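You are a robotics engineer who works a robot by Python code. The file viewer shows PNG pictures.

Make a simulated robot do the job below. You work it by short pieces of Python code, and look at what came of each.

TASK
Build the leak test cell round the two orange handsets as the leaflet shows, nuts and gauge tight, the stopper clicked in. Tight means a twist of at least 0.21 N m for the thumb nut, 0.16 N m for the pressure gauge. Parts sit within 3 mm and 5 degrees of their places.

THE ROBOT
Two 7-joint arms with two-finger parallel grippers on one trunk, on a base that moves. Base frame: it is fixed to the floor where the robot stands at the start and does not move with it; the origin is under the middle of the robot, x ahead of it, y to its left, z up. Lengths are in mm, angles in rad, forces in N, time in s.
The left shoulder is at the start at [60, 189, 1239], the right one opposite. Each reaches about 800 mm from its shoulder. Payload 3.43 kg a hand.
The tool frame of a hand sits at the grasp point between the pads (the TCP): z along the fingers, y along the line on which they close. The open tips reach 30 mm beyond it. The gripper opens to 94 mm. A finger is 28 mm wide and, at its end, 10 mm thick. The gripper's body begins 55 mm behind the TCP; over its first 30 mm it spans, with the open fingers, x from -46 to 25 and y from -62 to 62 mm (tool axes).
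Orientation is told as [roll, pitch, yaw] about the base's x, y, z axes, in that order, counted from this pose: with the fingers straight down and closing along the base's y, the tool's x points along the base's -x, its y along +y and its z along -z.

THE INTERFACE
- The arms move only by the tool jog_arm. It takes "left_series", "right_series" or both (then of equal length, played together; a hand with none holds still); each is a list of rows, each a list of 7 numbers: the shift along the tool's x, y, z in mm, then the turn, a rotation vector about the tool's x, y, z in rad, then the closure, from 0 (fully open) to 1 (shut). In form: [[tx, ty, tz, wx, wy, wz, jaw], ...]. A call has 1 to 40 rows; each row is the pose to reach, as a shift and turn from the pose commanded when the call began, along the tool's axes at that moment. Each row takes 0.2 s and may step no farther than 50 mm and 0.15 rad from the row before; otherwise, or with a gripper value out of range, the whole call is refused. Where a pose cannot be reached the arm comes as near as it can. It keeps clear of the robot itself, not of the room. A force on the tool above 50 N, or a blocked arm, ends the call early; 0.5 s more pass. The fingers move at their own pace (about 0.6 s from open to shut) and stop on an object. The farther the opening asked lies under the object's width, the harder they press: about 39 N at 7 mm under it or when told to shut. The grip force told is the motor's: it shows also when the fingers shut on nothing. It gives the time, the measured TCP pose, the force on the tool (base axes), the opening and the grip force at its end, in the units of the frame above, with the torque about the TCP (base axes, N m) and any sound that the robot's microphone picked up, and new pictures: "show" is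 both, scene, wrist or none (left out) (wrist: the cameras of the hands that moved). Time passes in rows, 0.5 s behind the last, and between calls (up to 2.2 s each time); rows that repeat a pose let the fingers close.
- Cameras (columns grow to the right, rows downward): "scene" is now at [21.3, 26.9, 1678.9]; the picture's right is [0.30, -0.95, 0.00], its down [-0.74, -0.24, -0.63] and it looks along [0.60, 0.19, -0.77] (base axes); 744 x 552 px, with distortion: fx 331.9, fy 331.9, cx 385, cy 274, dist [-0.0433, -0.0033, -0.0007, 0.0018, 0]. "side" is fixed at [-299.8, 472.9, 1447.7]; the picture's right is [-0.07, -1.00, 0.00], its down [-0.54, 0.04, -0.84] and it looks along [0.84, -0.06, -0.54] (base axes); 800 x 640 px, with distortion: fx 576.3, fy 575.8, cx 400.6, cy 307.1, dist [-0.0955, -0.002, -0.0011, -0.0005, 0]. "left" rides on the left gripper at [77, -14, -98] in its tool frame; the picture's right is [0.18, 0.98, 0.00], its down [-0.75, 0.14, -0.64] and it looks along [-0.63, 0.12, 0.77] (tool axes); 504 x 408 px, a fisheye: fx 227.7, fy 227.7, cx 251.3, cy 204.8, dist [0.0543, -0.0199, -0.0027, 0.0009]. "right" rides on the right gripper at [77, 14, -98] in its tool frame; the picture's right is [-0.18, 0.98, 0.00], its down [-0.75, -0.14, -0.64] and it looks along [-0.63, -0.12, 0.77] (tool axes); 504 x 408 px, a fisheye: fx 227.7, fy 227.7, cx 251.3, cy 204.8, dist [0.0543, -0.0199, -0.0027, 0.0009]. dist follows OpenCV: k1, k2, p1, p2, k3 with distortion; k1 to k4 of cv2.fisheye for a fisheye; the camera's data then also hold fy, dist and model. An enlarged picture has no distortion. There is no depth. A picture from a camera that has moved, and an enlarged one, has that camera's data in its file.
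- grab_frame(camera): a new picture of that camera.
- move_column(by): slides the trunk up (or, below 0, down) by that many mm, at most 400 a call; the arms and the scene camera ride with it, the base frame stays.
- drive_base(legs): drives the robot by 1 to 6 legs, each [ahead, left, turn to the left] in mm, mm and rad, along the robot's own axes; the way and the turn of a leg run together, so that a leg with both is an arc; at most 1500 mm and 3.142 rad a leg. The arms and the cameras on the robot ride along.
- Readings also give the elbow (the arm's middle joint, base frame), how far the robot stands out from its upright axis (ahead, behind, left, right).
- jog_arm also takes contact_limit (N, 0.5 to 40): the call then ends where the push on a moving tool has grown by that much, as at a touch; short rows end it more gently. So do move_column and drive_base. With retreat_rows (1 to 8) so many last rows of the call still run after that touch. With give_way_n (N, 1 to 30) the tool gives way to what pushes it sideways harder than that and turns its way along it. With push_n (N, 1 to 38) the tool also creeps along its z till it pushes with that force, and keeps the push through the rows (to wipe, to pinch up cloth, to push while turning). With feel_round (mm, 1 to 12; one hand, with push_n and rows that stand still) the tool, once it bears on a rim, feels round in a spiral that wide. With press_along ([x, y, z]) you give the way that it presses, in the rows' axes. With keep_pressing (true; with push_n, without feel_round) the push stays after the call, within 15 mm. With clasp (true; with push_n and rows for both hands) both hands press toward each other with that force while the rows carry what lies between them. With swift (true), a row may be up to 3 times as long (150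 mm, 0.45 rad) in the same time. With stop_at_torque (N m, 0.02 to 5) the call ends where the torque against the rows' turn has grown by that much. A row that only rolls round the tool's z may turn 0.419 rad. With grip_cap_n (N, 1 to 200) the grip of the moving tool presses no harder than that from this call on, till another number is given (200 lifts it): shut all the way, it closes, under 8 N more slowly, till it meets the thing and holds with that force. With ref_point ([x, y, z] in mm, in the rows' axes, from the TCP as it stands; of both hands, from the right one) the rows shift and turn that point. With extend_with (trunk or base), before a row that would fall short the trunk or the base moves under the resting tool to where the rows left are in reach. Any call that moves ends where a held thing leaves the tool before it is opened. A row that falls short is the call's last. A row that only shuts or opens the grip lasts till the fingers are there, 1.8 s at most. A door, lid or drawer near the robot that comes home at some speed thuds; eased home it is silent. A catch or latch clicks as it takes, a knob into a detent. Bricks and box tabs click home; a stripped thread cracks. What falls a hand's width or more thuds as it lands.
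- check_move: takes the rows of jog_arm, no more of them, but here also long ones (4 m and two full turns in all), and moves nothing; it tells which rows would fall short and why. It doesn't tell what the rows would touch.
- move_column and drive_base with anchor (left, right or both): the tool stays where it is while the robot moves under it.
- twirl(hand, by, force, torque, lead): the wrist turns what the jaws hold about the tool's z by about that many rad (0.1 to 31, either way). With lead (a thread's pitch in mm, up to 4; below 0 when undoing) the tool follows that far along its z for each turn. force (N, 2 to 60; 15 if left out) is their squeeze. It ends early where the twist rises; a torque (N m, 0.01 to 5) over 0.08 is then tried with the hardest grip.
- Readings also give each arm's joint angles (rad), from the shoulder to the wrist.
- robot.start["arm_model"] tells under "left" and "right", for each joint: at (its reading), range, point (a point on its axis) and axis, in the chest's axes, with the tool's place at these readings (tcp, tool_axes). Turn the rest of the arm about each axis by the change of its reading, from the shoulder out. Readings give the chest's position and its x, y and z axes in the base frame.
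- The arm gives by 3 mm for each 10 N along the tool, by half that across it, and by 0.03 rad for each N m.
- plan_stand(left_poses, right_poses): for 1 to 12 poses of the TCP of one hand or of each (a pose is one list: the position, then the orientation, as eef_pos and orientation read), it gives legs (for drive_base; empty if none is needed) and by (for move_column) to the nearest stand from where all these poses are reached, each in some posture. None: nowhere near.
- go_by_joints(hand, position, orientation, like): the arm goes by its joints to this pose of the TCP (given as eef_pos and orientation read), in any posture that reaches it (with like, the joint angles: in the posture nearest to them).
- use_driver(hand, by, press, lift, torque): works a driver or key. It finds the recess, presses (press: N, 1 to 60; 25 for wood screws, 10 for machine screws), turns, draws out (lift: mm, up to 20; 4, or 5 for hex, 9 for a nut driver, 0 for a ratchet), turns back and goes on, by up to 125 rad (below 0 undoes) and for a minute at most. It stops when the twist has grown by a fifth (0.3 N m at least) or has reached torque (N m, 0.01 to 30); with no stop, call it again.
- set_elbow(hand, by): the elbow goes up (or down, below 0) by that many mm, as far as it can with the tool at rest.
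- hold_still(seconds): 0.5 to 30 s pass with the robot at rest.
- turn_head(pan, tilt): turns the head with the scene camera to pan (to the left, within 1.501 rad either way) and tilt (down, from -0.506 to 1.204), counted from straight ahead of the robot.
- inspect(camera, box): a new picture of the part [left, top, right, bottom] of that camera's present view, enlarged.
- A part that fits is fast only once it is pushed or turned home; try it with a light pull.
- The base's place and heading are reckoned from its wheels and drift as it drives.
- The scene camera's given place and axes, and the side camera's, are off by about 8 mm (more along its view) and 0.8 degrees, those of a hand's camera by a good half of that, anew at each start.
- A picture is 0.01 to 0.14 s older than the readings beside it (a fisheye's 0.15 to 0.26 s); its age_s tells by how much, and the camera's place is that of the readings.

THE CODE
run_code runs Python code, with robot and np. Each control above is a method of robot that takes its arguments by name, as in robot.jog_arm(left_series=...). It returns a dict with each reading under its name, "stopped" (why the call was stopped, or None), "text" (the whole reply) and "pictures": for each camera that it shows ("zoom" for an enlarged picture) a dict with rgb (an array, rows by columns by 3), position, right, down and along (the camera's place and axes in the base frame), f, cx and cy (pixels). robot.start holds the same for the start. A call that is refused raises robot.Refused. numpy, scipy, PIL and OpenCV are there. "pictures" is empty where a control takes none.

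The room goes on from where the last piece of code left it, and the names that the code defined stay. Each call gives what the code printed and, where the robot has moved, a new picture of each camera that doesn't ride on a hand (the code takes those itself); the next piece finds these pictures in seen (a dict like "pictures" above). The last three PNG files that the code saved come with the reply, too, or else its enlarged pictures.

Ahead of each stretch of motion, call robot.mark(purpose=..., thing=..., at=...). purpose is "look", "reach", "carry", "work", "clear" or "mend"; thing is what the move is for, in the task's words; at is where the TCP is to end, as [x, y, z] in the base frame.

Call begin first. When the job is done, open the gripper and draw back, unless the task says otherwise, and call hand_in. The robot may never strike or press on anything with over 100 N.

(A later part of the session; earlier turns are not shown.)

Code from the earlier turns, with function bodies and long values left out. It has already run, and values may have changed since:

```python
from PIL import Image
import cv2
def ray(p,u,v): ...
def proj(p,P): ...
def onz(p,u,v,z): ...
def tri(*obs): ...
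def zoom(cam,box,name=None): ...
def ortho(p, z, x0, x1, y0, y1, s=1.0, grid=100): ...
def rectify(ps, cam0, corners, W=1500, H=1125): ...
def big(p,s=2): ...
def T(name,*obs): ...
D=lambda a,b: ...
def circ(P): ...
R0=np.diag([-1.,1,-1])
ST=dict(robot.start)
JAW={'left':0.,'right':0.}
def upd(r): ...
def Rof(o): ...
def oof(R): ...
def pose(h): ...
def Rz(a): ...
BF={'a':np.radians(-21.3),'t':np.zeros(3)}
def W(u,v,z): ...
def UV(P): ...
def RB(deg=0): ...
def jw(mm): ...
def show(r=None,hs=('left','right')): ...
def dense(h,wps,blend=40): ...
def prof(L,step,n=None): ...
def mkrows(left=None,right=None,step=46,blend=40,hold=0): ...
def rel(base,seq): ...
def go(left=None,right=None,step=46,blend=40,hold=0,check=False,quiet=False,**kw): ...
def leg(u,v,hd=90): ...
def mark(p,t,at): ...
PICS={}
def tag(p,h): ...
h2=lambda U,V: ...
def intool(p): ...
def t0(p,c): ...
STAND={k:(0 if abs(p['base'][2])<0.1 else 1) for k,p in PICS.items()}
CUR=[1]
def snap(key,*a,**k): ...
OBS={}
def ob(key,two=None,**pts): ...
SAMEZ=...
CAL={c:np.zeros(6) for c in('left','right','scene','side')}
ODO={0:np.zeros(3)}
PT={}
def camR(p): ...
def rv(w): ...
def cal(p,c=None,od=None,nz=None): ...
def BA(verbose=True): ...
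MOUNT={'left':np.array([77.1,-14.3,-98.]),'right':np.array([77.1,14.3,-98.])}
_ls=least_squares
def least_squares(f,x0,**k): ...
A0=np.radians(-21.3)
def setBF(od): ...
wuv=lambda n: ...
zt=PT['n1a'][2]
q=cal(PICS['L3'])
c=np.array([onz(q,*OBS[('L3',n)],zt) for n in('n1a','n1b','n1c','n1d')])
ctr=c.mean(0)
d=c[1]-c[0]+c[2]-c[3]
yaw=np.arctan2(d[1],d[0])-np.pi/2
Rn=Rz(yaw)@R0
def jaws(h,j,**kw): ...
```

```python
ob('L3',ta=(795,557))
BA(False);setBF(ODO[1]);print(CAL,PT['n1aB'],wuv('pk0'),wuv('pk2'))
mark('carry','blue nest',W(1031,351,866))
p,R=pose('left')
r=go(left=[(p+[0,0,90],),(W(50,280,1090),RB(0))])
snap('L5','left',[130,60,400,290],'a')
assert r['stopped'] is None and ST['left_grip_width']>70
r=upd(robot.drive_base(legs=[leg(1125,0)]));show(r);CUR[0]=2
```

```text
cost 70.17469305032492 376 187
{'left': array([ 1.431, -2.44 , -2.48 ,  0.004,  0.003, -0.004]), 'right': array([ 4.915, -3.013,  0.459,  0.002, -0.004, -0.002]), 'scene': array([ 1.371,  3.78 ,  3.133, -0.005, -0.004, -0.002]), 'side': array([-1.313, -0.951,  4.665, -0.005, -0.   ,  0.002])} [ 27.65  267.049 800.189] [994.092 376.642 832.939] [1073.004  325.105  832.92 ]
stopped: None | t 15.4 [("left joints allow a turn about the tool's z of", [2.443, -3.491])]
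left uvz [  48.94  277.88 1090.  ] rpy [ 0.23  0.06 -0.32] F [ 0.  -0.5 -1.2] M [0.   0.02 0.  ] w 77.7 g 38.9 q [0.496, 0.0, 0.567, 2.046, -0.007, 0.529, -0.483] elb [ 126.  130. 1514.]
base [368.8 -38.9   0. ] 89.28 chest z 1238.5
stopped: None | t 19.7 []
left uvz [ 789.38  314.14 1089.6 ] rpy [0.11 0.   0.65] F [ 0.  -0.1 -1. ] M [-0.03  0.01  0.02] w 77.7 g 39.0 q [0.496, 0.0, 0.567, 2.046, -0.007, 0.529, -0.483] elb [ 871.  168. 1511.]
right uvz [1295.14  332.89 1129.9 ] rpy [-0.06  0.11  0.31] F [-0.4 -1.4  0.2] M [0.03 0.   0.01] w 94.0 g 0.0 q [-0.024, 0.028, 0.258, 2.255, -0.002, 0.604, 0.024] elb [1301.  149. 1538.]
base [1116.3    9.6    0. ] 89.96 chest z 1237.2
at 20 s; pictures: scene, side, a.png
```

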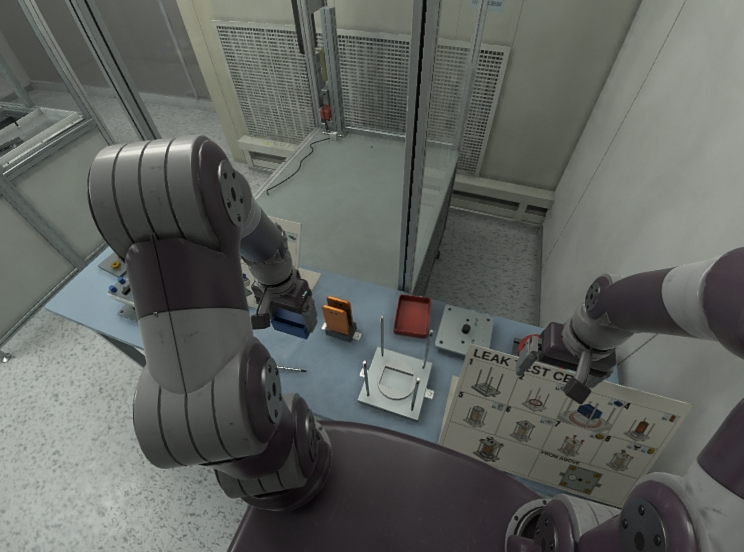

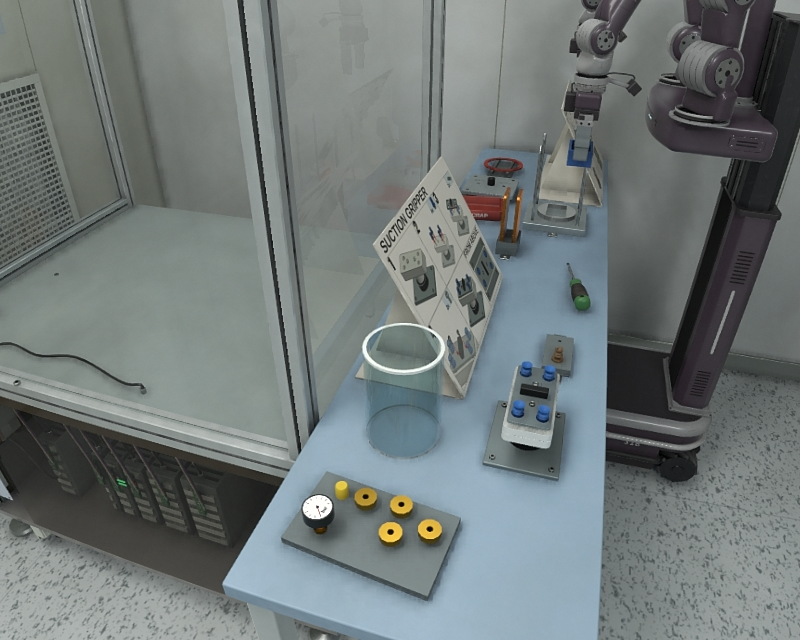

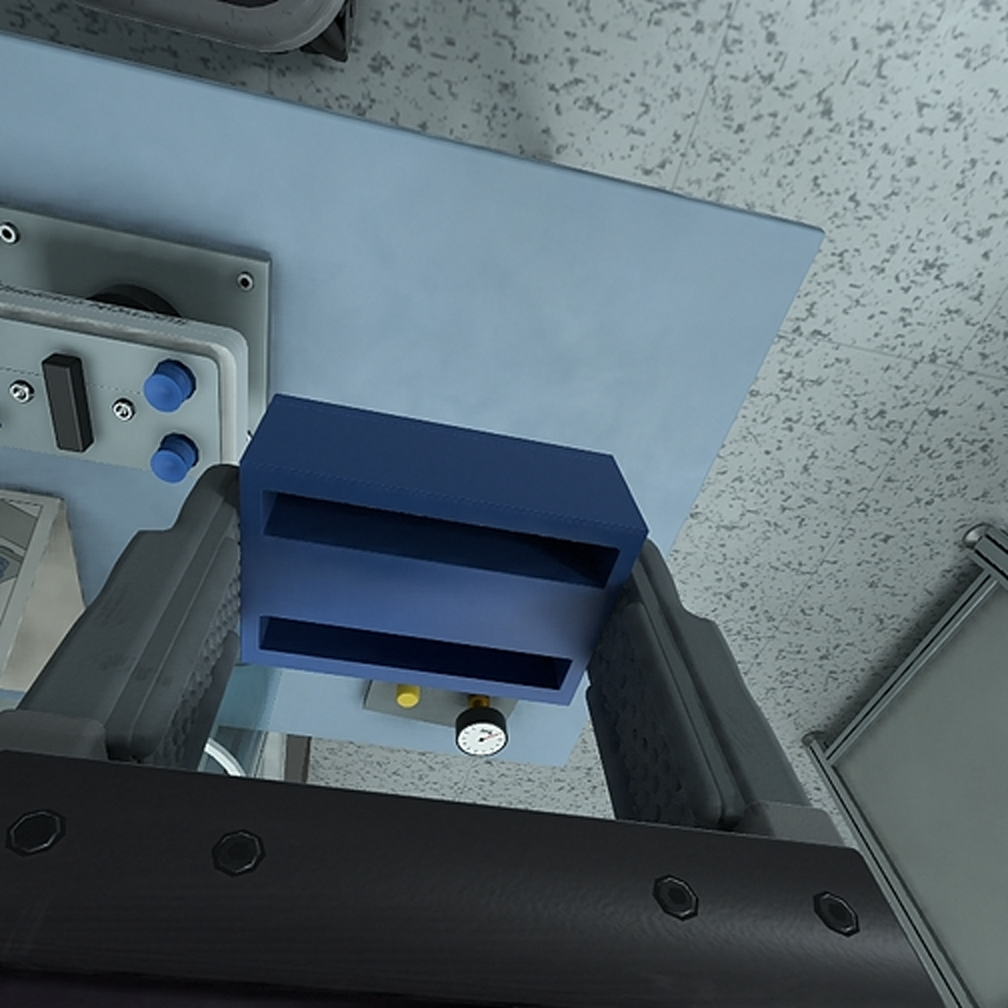

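```python
def bright(p,name,g=1.35): Image.fromarray(np.clip(cv2.resize(p['rgb'],None,fx=1.5,fy=1.5,interpolation=cv2.INTER_CUBIC)*g,0,255).astype(np.uint8)).save(name+'.png')
bright(zoom('scene',[445,365,565,470]),'a');bright(zoom('scene',[555,395,680,485]),'b');bright(zoom('scene',[535,445,625,505]),'c')
```

```text
at 20 s; pictures: a.png, b.png, c.png
```

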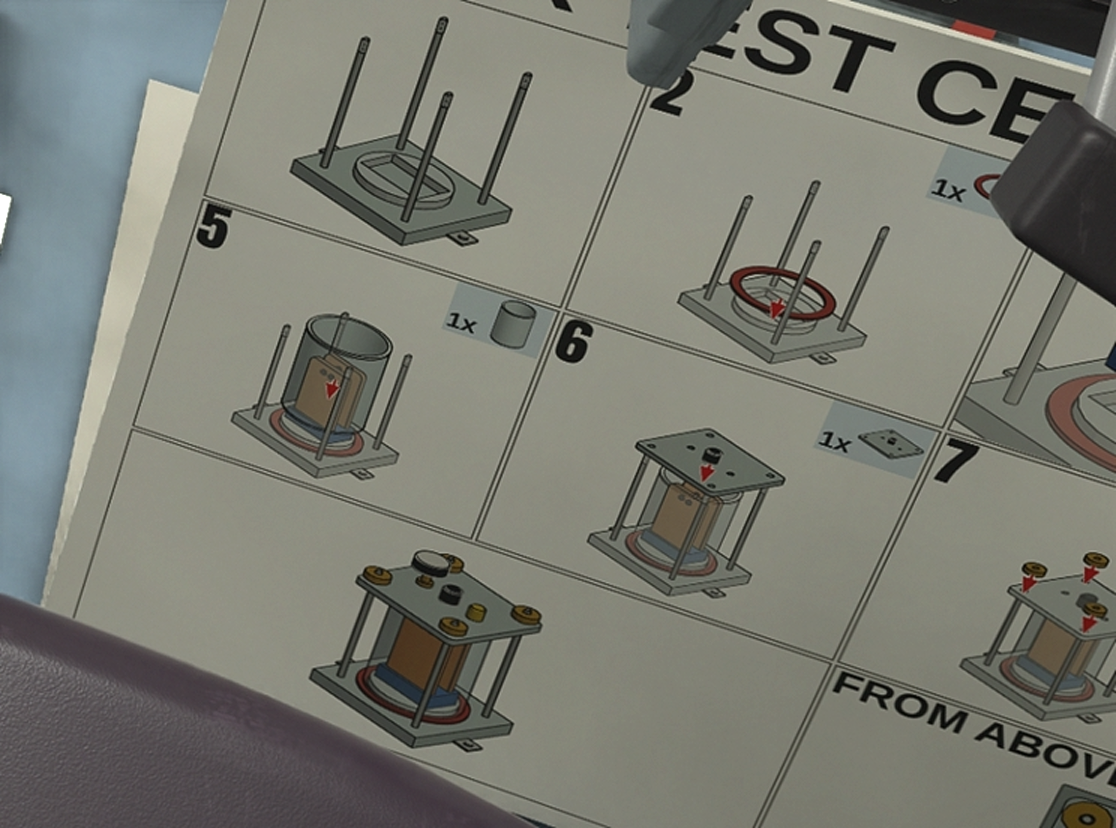

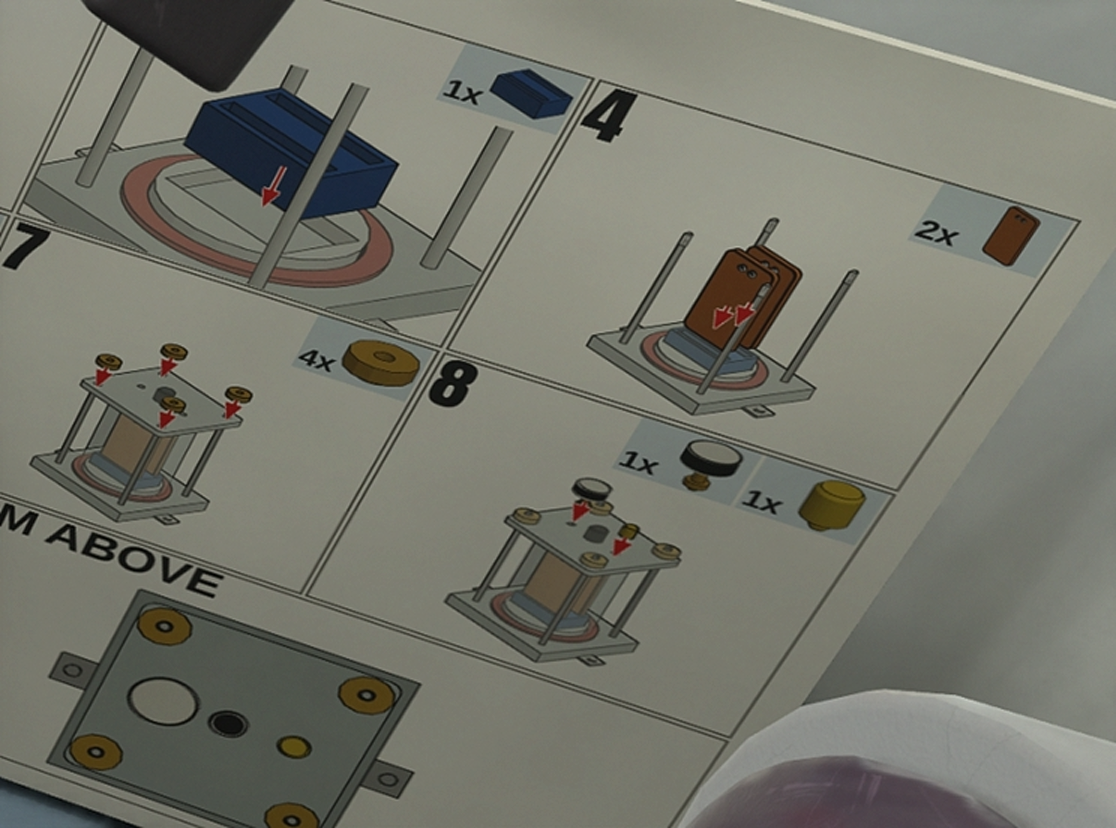

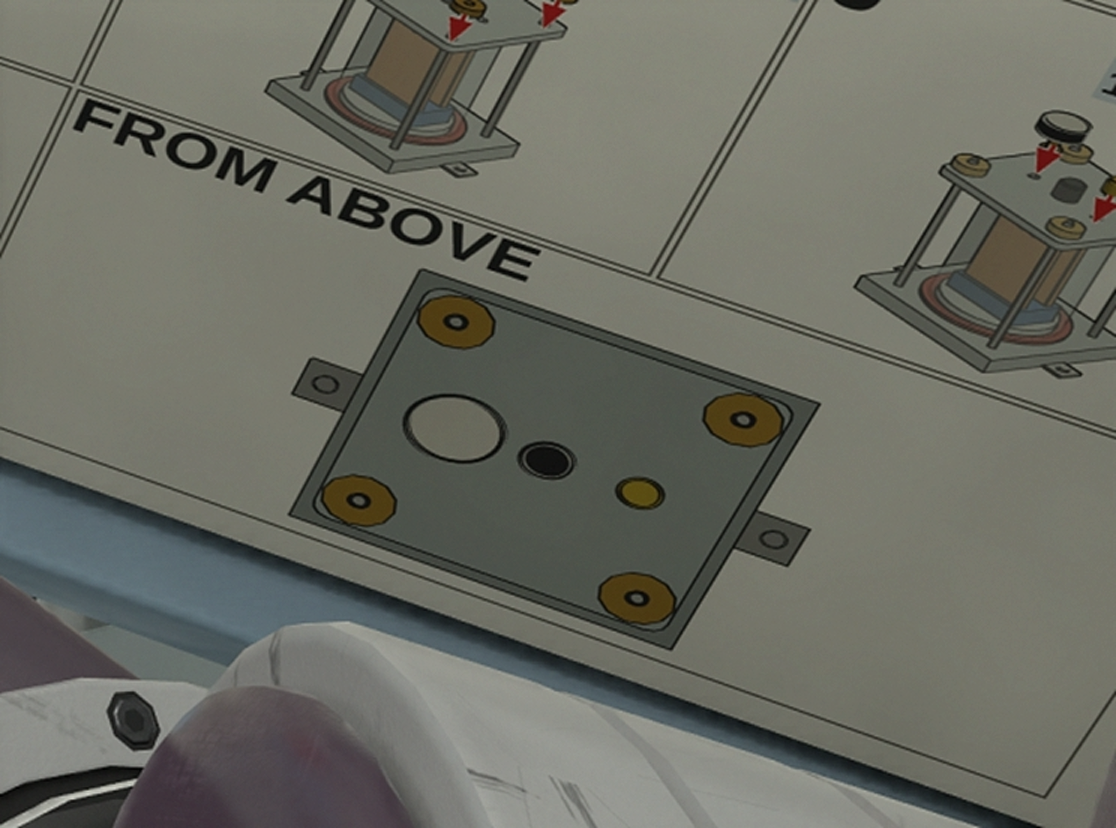

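```python
snap('sc2a','scene',[335,312,465,425],'a');snap('sc2b','scene',[425,295,545,365],'b');snap('sc2c','scene',[300,285,390,350],'c')
```

```text
at 20 s; pictures: a.png, b.png, c.png
```

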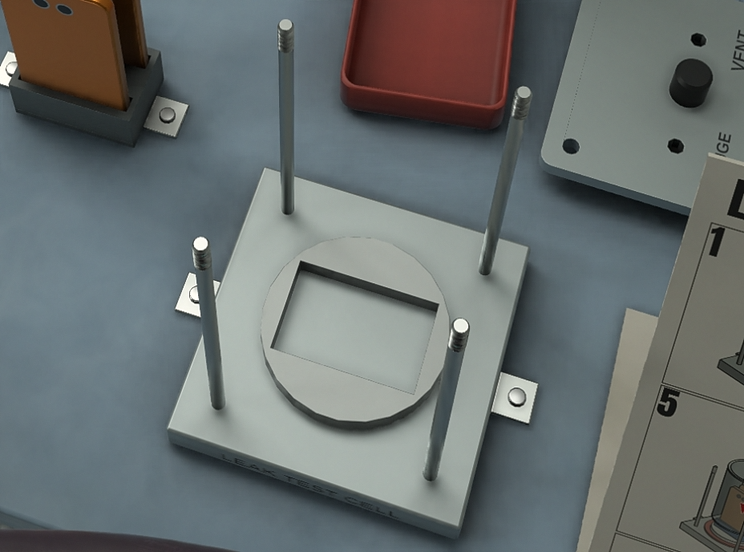

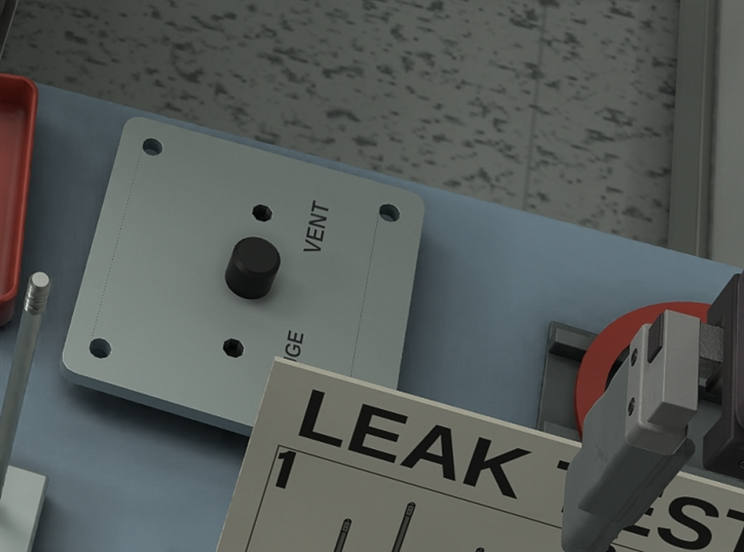

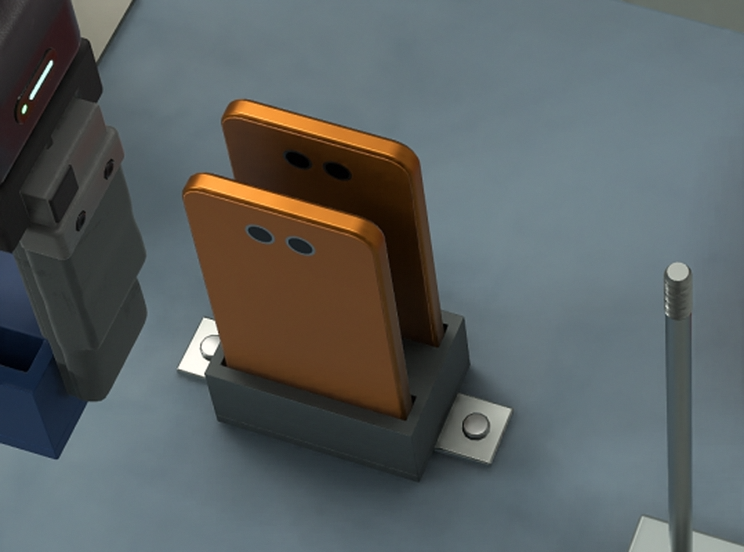

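```python
ob('sc2a',pk0=(300.5,261.5),pk1=(439,304),pk2=(416,394),pk3=(271,347),rFL=(285.5,24.5),rBL=(524,92.5),rFR=(201,243.5),rBR=(461,326),tab2=(517.5,396),lv=(698.5,39.5),lg=(675.5,146),lh3=(571,146.5),htab2=(167,114))
ob('sc2b',lh0=(152,147),lh1=(389,213),lh3=(100.5,348),lv=(262,213),lg=(233,348),rBL=(40,279))
ob('zs_gas',lh3=(317,457))
SAMEZ[-1].append('lh3')
snap('R2','right',None,'a');snap('L6','left',None,'b');snap('R2a','right',[370,70,504,260],'c')
```

```text
at 20 s; pictures: a.png, b.png, c.png
```

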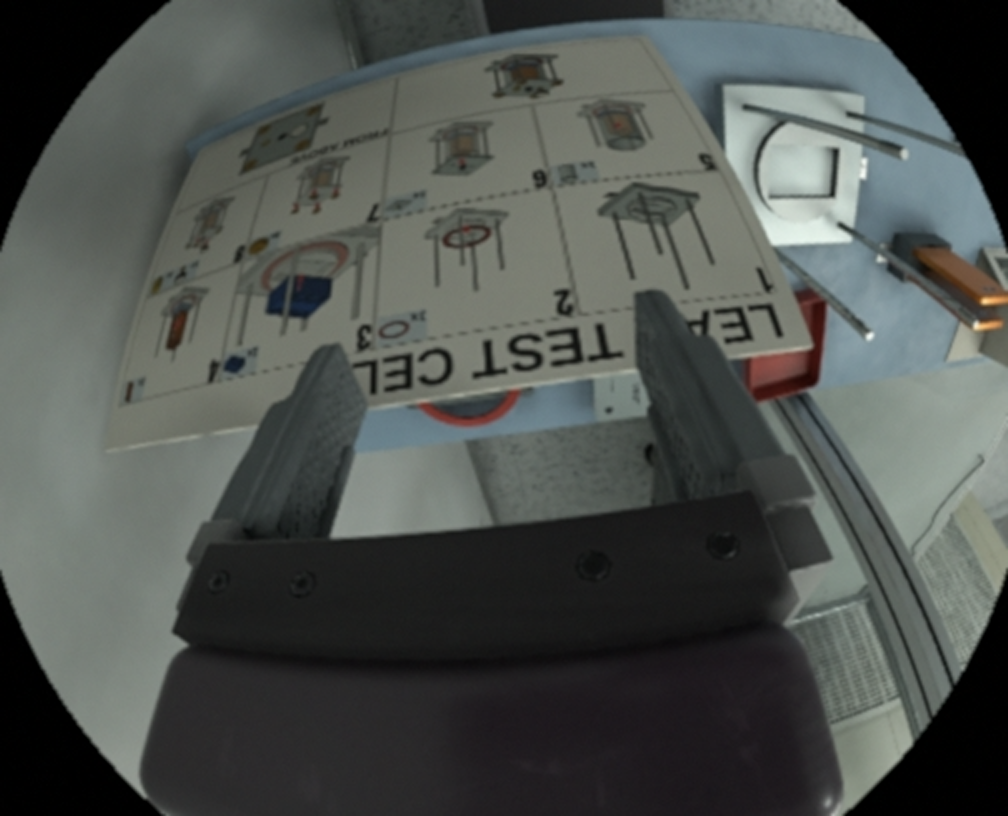

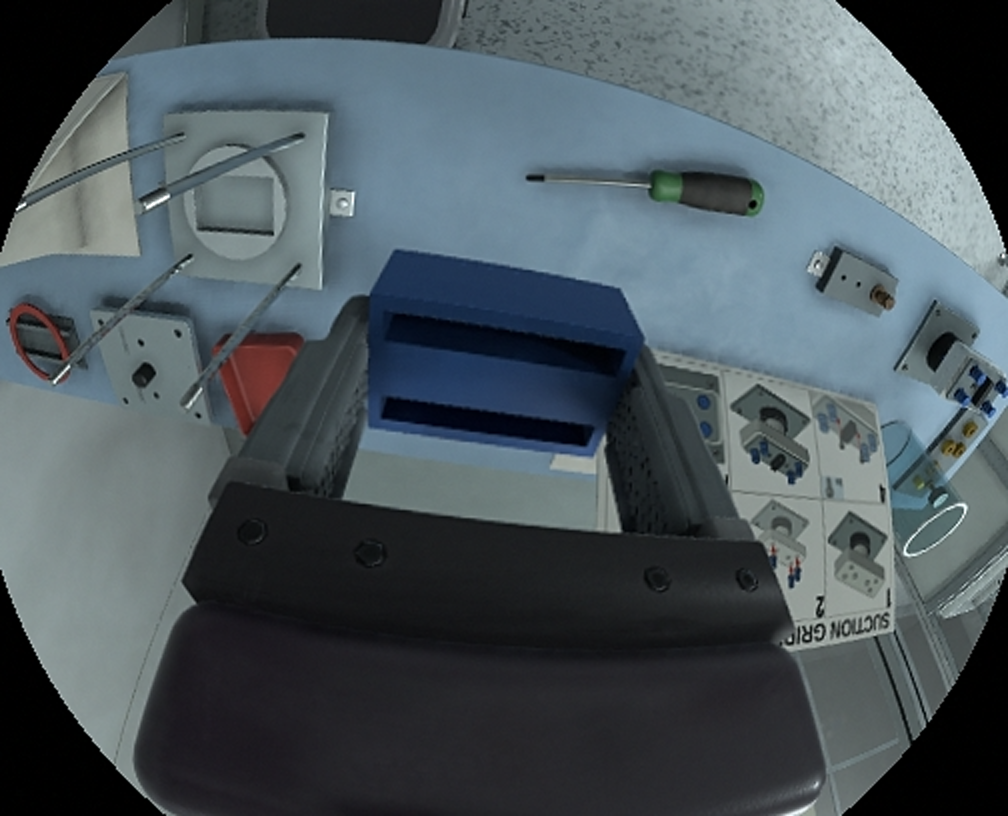

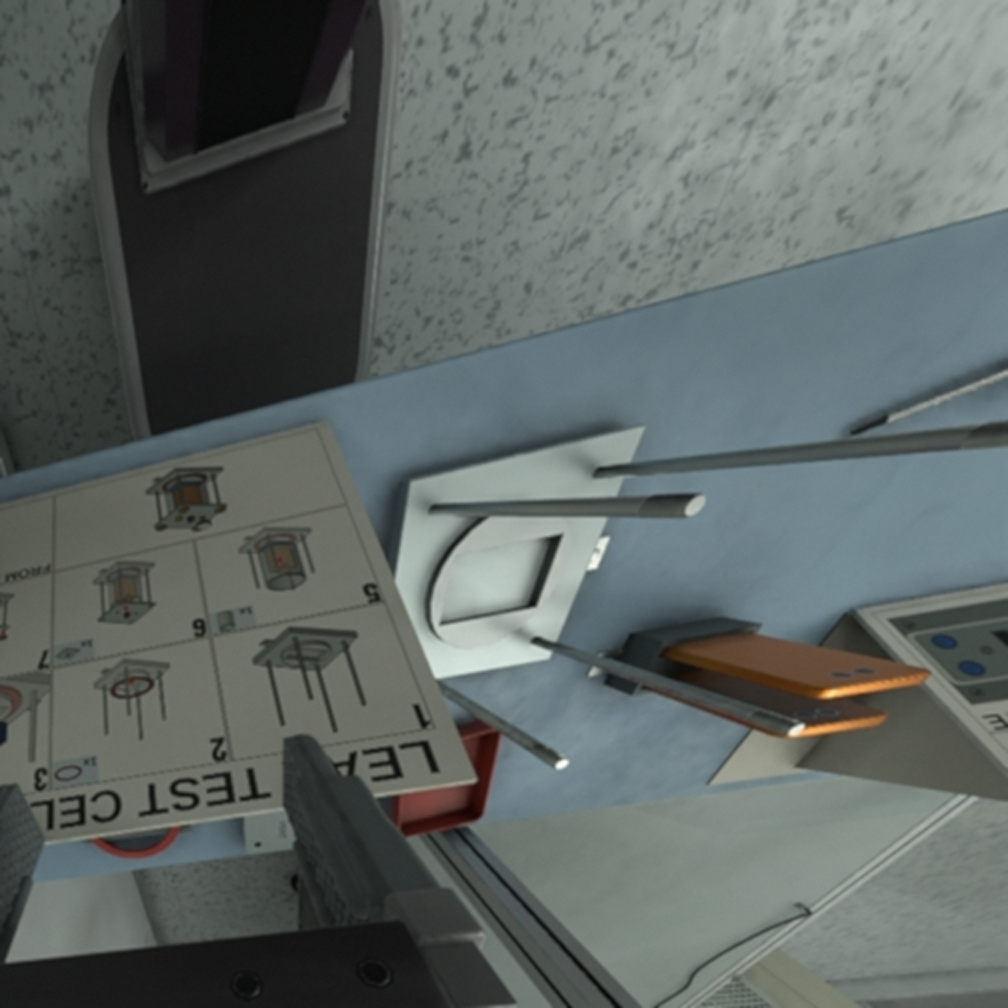

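```python
ob('R2a',rBR=(696,505),rBL=(562,764),rFL=(796,731),pk0=(536,607),pk1=(441,625),pk3=(562,533))
snap('L6a','left',[50,45,190,215],'a')
snap('sd3','side',[545,10,665,175],'b')
snap('sc2d','scene',[500,265,660,410],'c')
```

```text
at 20 s; pictures: a.png, b.png, c.png
```

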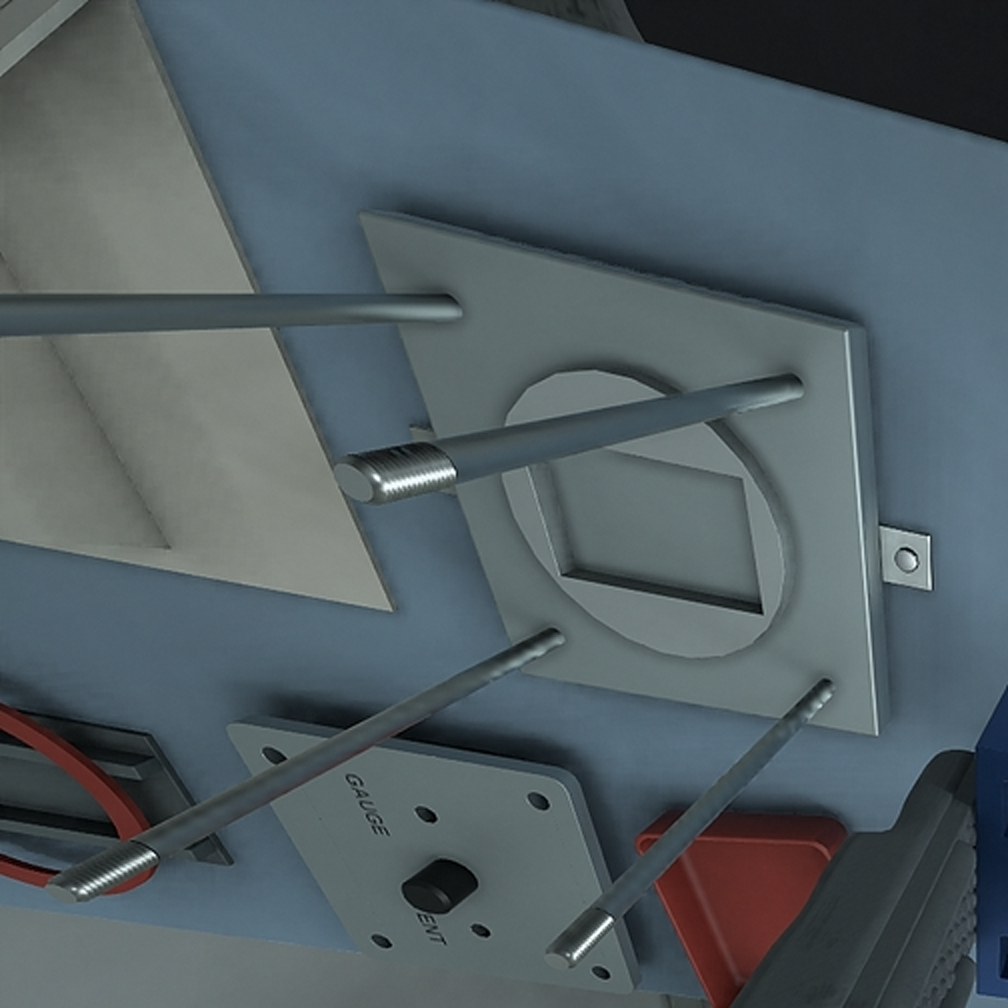

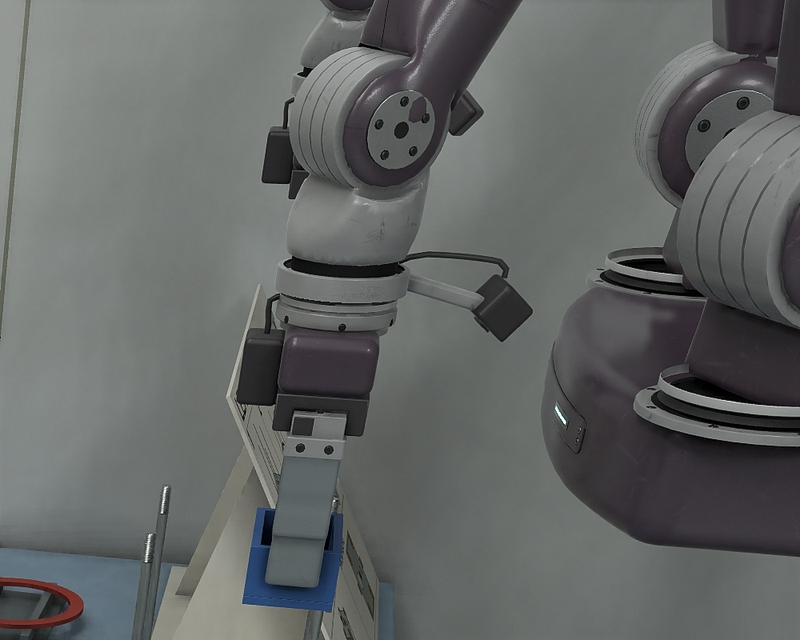

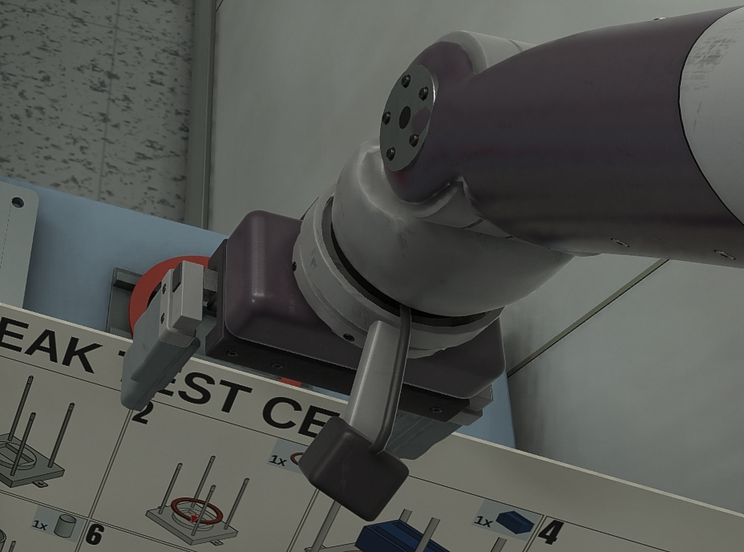

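```python
ob('L6a',rFR=(353,483),rBL=(61,894),rFL=(558,961),pk0=(763,614),pk1=(559,576),pk3=(742,478),tab=(905,560),lh3=(538,801),lg=(426,814),lv=(481,931),lh1=(381,942),lh0=(601,973))
OBS.pop(('sc2a','tab2'));OBS.pop(('sc2a','htab2'))
SAMEZ[1].append('n0aB')
BA();setBF(ODO[2])
for n in ['pk0','pk1','pk2','pk3','rFL','rBL','rFR','rBR','lh0','lh1','lh2','lh3','lv','lg','n1aB']: print(n,wuv(n).round(2))
def wc(k): return cal(PICS[k],od=ODO[STAND[k]])
def bz(k,u,v,z): return onz(wc(k),u,v,z)@Rz(A0)
for z in (822,824,826):
    print(z,circ([bz('zd_gas',*q,z) for q in [(288,188),(676,202),(480,129),(490,257)]]),circ([bz('zs_gas',*q,z) for q in [(380,138),(657,163),(510,78),(530,226)]]))
print('leaf corner',tri((wc('sc2b'),276,358),(wc('R2a'),*h2(477,783)))[0]@Rz(A0))
print('leaf corner2',bz('R2',*h2(106,450),1062))
show()
go(right=[(W(1390,545,1130),RB(0),jw(70)),(W(1392,545,846),)],check=True)
```

```text
cost 90.56699579567587 471 211
L0f 0.28 []
L1a 0.51 []
L2a 0.34 []
L2n 0.25 []
L2t 0.26 []
L3 0.24 []
L6a 0.3 []
R2a 0.45 []
sc1a 0.63 []
sc2a 0.4 []
sc2b 0.2 []
sd2n 0.57 []
zd_base 0.63 []
zd_gas 0.26 []
zd_mid 0.84 [('rBL', array([-0.4, -2. ]))]
zd_nest 0.58 []
zd_tray 0.67 []
zl_nest 0.64 []
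zl_tray 0.42 []
zs_base 0.59 []
zs_gas 0.24 []
zs_mid 0.51 []
left fingers [-0.3  0.6 -0.2  1.  -0.9  0.2  0.4 -1.1 -0.1  0.2  0.1 -0.3 -0.1 -0.3  0.2  0. ]
right fingers [-0.2 -0.7  0.1 -0.1  0.1 -0.4  0.1  0.2  0.   0.6  0.2  0.1  0.2 -0.3 -0.3 -0. ]
F [ 13.568  48.139  29.832  24.777  39.215  21.531 -65.003]
left [ 1.56 -2.69 -2.63] [ 0.14  0.13 -0.17] +- [0.18 0.47 0.97] [0.06 0.07 0.07]
right [ 4.81 -3.41  0.34] [-0.09 -0.18 -0.05] +- [0.29 0.5  0.97] [0.1  0.1  0.07]
scene [-4.71  3.77  4.7 ] [-0.29  0.   -0.18] +- [1.2  1.17 1.46] [0.07 0.09 0.09]
side [-2.95 -1.23  6.13] [-0.33  0.1   0.11] +- [1.33 0.99 1.25] [0.04 0.1  0.06]
{0: array([0., 0., 0.]), 1: array([ 6.231, -4.416,  0.012]), 2: array([25.003, -2.092,  0.006])}
pk0 [991.83 375.78 833.33]
pk1 [1070.69  375.32  833.35]
pk2 [1071.14  324.42  833.3 ]
pk3 [991.81 324.75 833.36]
rFL [ 972.71  408.73 1019.58]
rBL [1088.89  408.17 1019.63]
rFR [ 972.48  292.95 1019.63]
rBR [1088.33  291.67 1019.65]
lh0 [1121.33  609.4   827.59]
lh1 [1237.39  607.51  827.62]
lh2 [1235.84  491.78  827.59]
lh3 [1119.55  493.6   827.59]
lv [1178.99  588.51  827.59]
lg [1177.58  512.5   827.6 ]
n1aB [-71.2  259.59 800.72]
822 (array([1394.656,  544.286]), np.float64(128.26775439168736)) (array([1395.841,  544.821]), np.float64(128.3029368254601))
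824 (array([1388.75 ,  543.618]), np.float64(127.85626496350814)) (array([1392.577,  543.627]), np.float64(128.0013572486115))
826 (array([1382.844,  542.951]), np.float64(127.44477553535528)) (array([1389.313,  542.432]), np.float64(127.69977767176493))
leaf corner [1170.577  375.883 1067.475]
leaf corner2 [1595.446  375.978 1062.   ]
left uvz [ 808.67  317.49 1089.6 ] rpy [0.11 0.   0.32] F [ 0.  -0.1 -1. ] M [-0.03  0.01  0.02] w 77.7 g 39.0 q [0.496, 0.0, 0.567, 2.046, -0.007, 0.529, -0.483] elb [ 890.  171. 1511.]
right uvz [1314.54  333.27 1129.9 ] rpy [-0.06  0.11 -0.03] F [-0.4 -1.4  0.2] M [0.03 0.   0.01] w 94.0 g 0.0 q [-0.024, 0.028, 0.258, 2.255, -0.002, 0.604, 0.024] elb [1320.  150. 1538.]
base [1133.8   11.     0. ] 89.63 chest z 1237.2
14 rows; every row is in reach
at 20 s; pictures: scene, side
```

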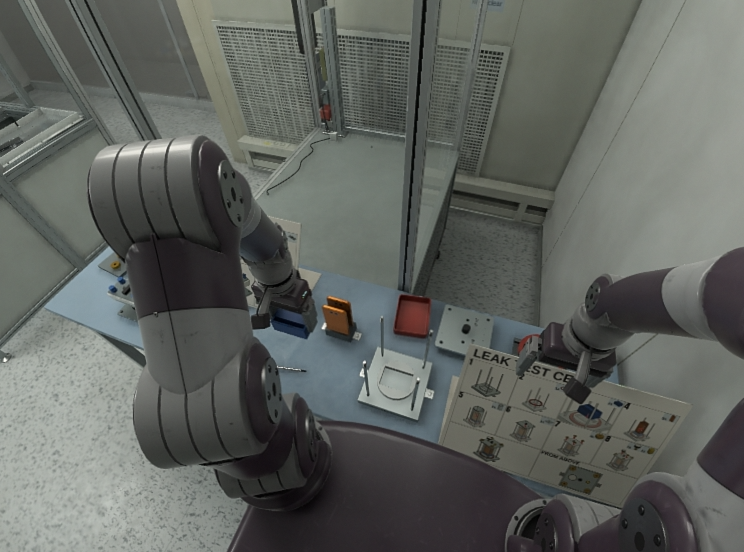

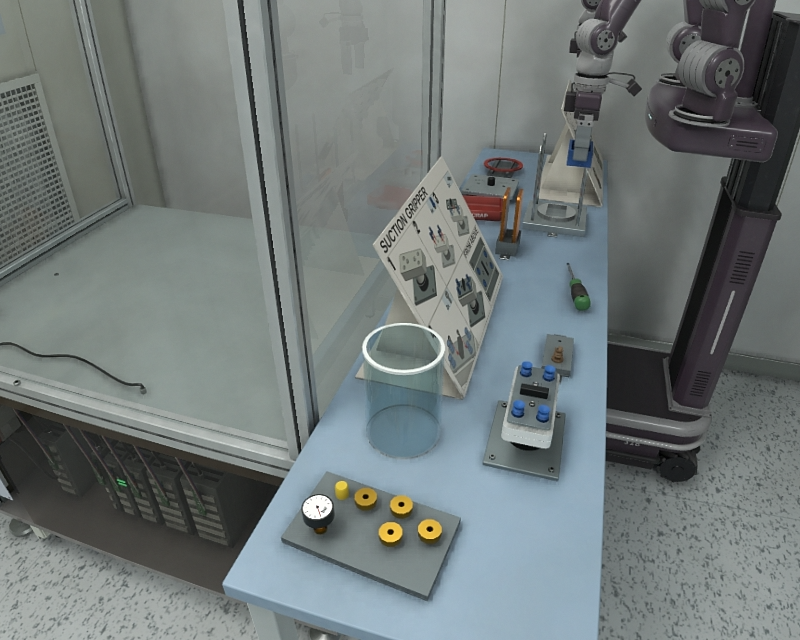

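```python
mark('reach','red gasket ring',W(1397,545,846))
r=go(right=[(W(1397,545,1130),RB(0),jw(70)),(W(1397,545,885),)])
snap('R3','right',None,'a');snap('R3a','right',[120,50,380,270],'b');snap('sd4','side',[450,40,630,200],'c')
```

```text
stopped: None | t 22.8 [("right joints allow a turn about the tool's z of", [3.142, -2.793])]
right uvz [1399.17  544.51  884.  ] rpy [ 0.   -0.11 -0.03] F [ 0.6 -0.2 -0.4] M [-0.01 -0.02 -0.04] w 71.0 g 0.1 q [0.161, 1.138, 0.236, 1.203, 0.002, 0.56, -0.162] elb [1373.  374. 1302.]
base [1133.8   11.     0. ] 89.63 chest z 1238.1
at 23 s; pictures: scene, side, a.png, b.png, c.png
```

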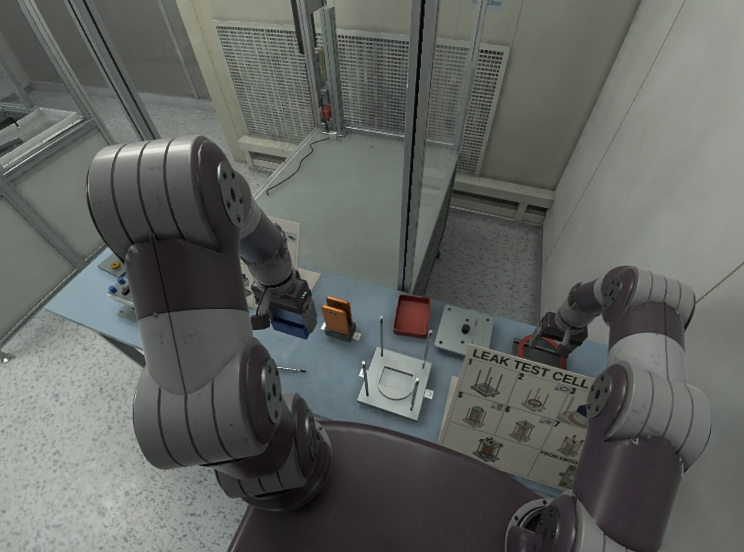

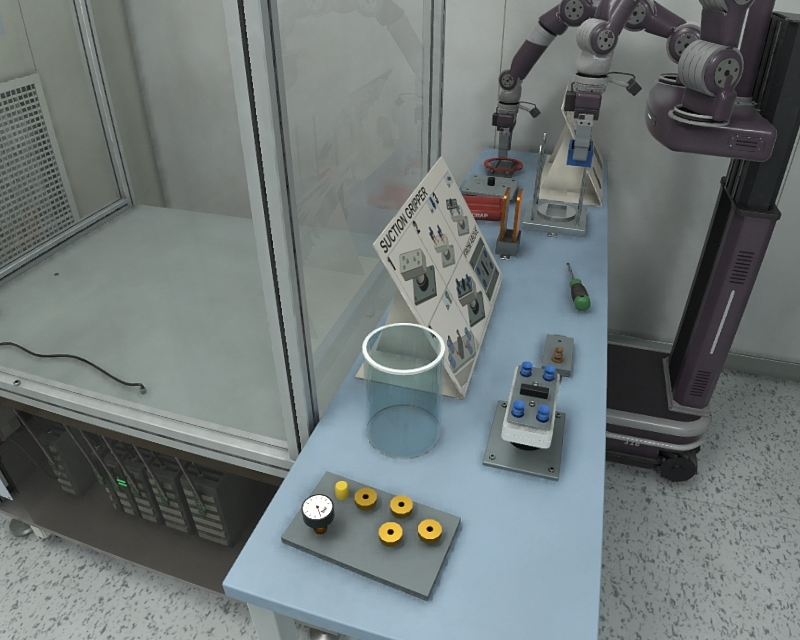

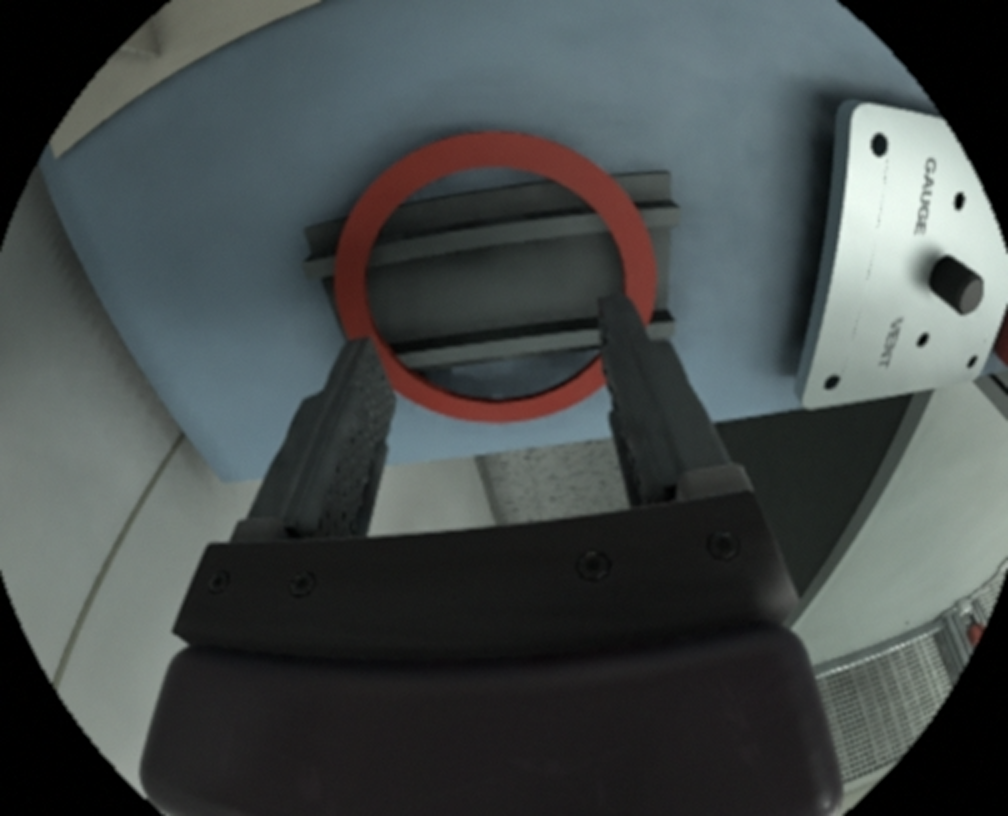

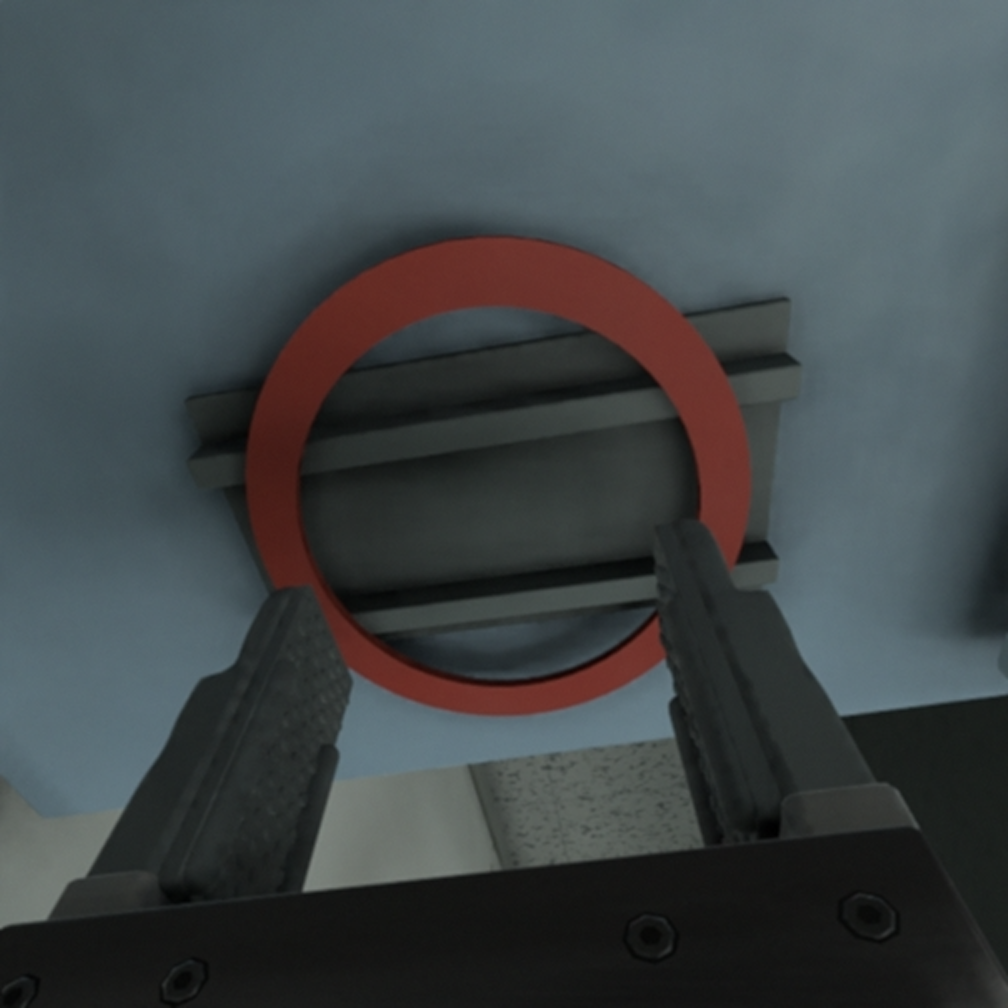

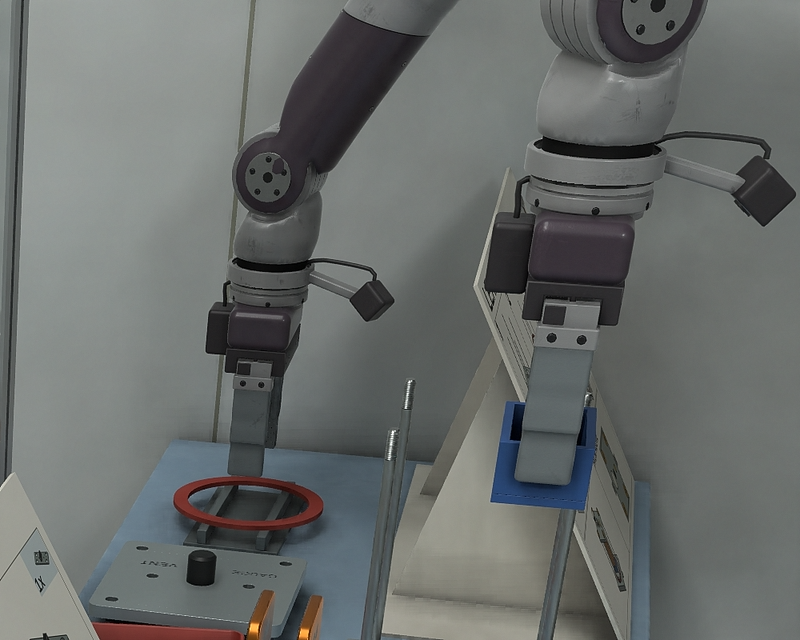

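```python
from scipy.ndimage import map_coordinates,gaussian_filter
def bench(k):
    q=wc(k);Q=Rz(A0)
    for n in('position','right','down','along'): q[n]=q[n]@Q
    return q
def toolcam(k):
    p=PICS[k];q=dict(p);q.pop('_R',None);s=1 if p['cam']=='left' else -1
    al=np.array([-0.6315,0.1172*s,0.7665]);al/=np.linalg.norm(al);rt=np.array([0.1825*s,0.9832,0]);rt-=al*(rt@al);rt/=np.linalg.norm(rt)
    q['position']=MOUNT[p['cam']];q['right']=rt;q['along']=al;q['down']=np.cross(al,rt)
    return cal(q)
def arc(c,r,a0=0,a1=360,n=None,R=None):
    a=np.radians(np.linspace(a0,a1,n or max(6,int(abs(a1-a0)/4))));P=np.c_[r*np.cos(a),r*np.sin(a),0*a]
    return np.array(c,float)+(P if R is None else P@R.T)
def seg(a,b,n=16,m=0.06): t=np.linspace(m,1-m,n)[:,None];return np.array(a,float)*(1-t)+np.array(b,float)*t
def efit(model,x0,cams,sig=None,search=(8,4,2.5,2),thr=2.0,names=None,mask=None,scale=2):
    x=np.array(x0,float);x0=x.copy();sig=np.full(len(x),100.) if sig is None else np.array(sig,float)
    ims=[gaussian_filter(np.sqrt(c['rgb'].astype(float)*255),(0.7,0.7,0)) for c in cams]
    for s in search:
        M=[]
        for i,c in enumerate(cams):
            cs=model(x,i);uv=[proj(c,k) for k in cs];tg=np.vstack([np.gradient(k,axis=0) for k in uv]);uv=np.vstack(uv)
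            n=np.c_[-tg[:,1],tg[:,0]];n/=np.linalg.norm(n,axis=1)[:,None]+1e-9
            t=np.arange(-s-.5,s+.51,.25);pr=0
            for o in(-1,0,1):
                Q=uv[:,None]+t[None,:,None]*n[:,None]+o*np.c_[n[:,1],-n[:,0]][:,None]
                pr=pr+np.stack([map_coordinates(ims[i][...,ch],[Q[...,1],Q[...,0]],order=3,mode='nearest') for ch in range(3)],-1)/3
            g=np.linalg.norm(pr[:,4:]-pr[:,:-4],axis=2);tt=t[2:-2];j=g.argmax(1);ii=np.arange(len(j));H_,W_=c['rgb'].shape[:2]
            ok=(j>0)&(j<len(tt)-1)&(g[ii,j]>thr)&(uv[:,0]>2)&(uv[:,1]>2)&(uv[:,0]<W_-3)&(uv[:,1]<H_-3)
            if mask is not None: ok&=mask(i,uv)
            j=np.clip(j,1,len(tt)-2);a,b,d=g[ii,j-1],g[ii,j],g[ii,j+1]
            off=tt[j]+.25*np.clip(.5*(a-d)/(a-2*b+d-1e-9),-1,1);M.append((uv+off[:,None]*n,n,ok))
        def res(y): return np.concatenate([((proj(c,np.vstack(model(y,i)))-M[i][0])*M[i][1]).sum(1)[M[i][2]] for i,c in enumerate(cams)])
        for it in range(6):
            w=1/np.sqrt(1+(res(x)/max(.4,s/(2+2*it)))**2)
            sol=_ls(lambda y:np.r_[res(y)*w/.5,(y-x0)/sig],x,method='lm',x_scale='jac');x=sol.x
    e=res(x);print('fit',x.round(2),'n',len(e),'med px',round(float(np.median(np.abs(e))),2),'sd',np.sqrt(np.diag(np.linalg.pinv(sol.jac.T@sol.jac))).round(2))
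    if names:
        for i,(c,nm) in enumerate(zip(cams,names)):
            if nm: draw(c,model(x,i),nm,M[i][0][M[i][2]])
    return x
def draw(c,curves,name,pts=None):
    s=2 if c['cam'] in('left','right') else 1.25;im=big(c,s).copy()
    for k in curves:
        for u in proj(c,k): cv2.circle(im,tuple(int(v) for v in np.clip(((u+.5)*s-.5)*16,-1e6,1e6)),14,(0,255,0),-1,cv2.LINE_AA,4)
    Image.fromarray(im).save(name+'.png')
def m_ring(x,i):
    u,v,z,ro,ri=x
    if i==0: return [arc((u,v,z),ro,-30,5),arc((u,v,z),ro,50,130),arc((u,v,z),ro,165,210),arc((u,v,z),ri,190,350),arc((u,v,z),ri,50,130),arc((u,v,z),ro,215,325)]
    return [arc((u,v,z),ro,-85,85),arc((u,v,z),ri,100,260)]
snap('sd4a','side',[465,140,545,204])
xg=efit(m_ring,[1397,545,821.5,64,52],[bench('R3a'),bench('sd4a')],names='ab')
xg=efit(m_ring,xg,[bench('R3a'),bench('zs_gas')])
snap('R3b','right',[390,45,504,215],'c')
```

```text
fit [1396.4   542.96  821.53   63.22   51.11] n 178 med px 0.23 sd [0.04 0.04 0.05 0.04 0.04]
fit [1396.42  543.02  821.37   63.28   51.16] n 162 med px 0.2 sd [0.04 0.06 0.09 0.05 0.05]
at 23 s; pictures: a.png, b.png, c.png
```

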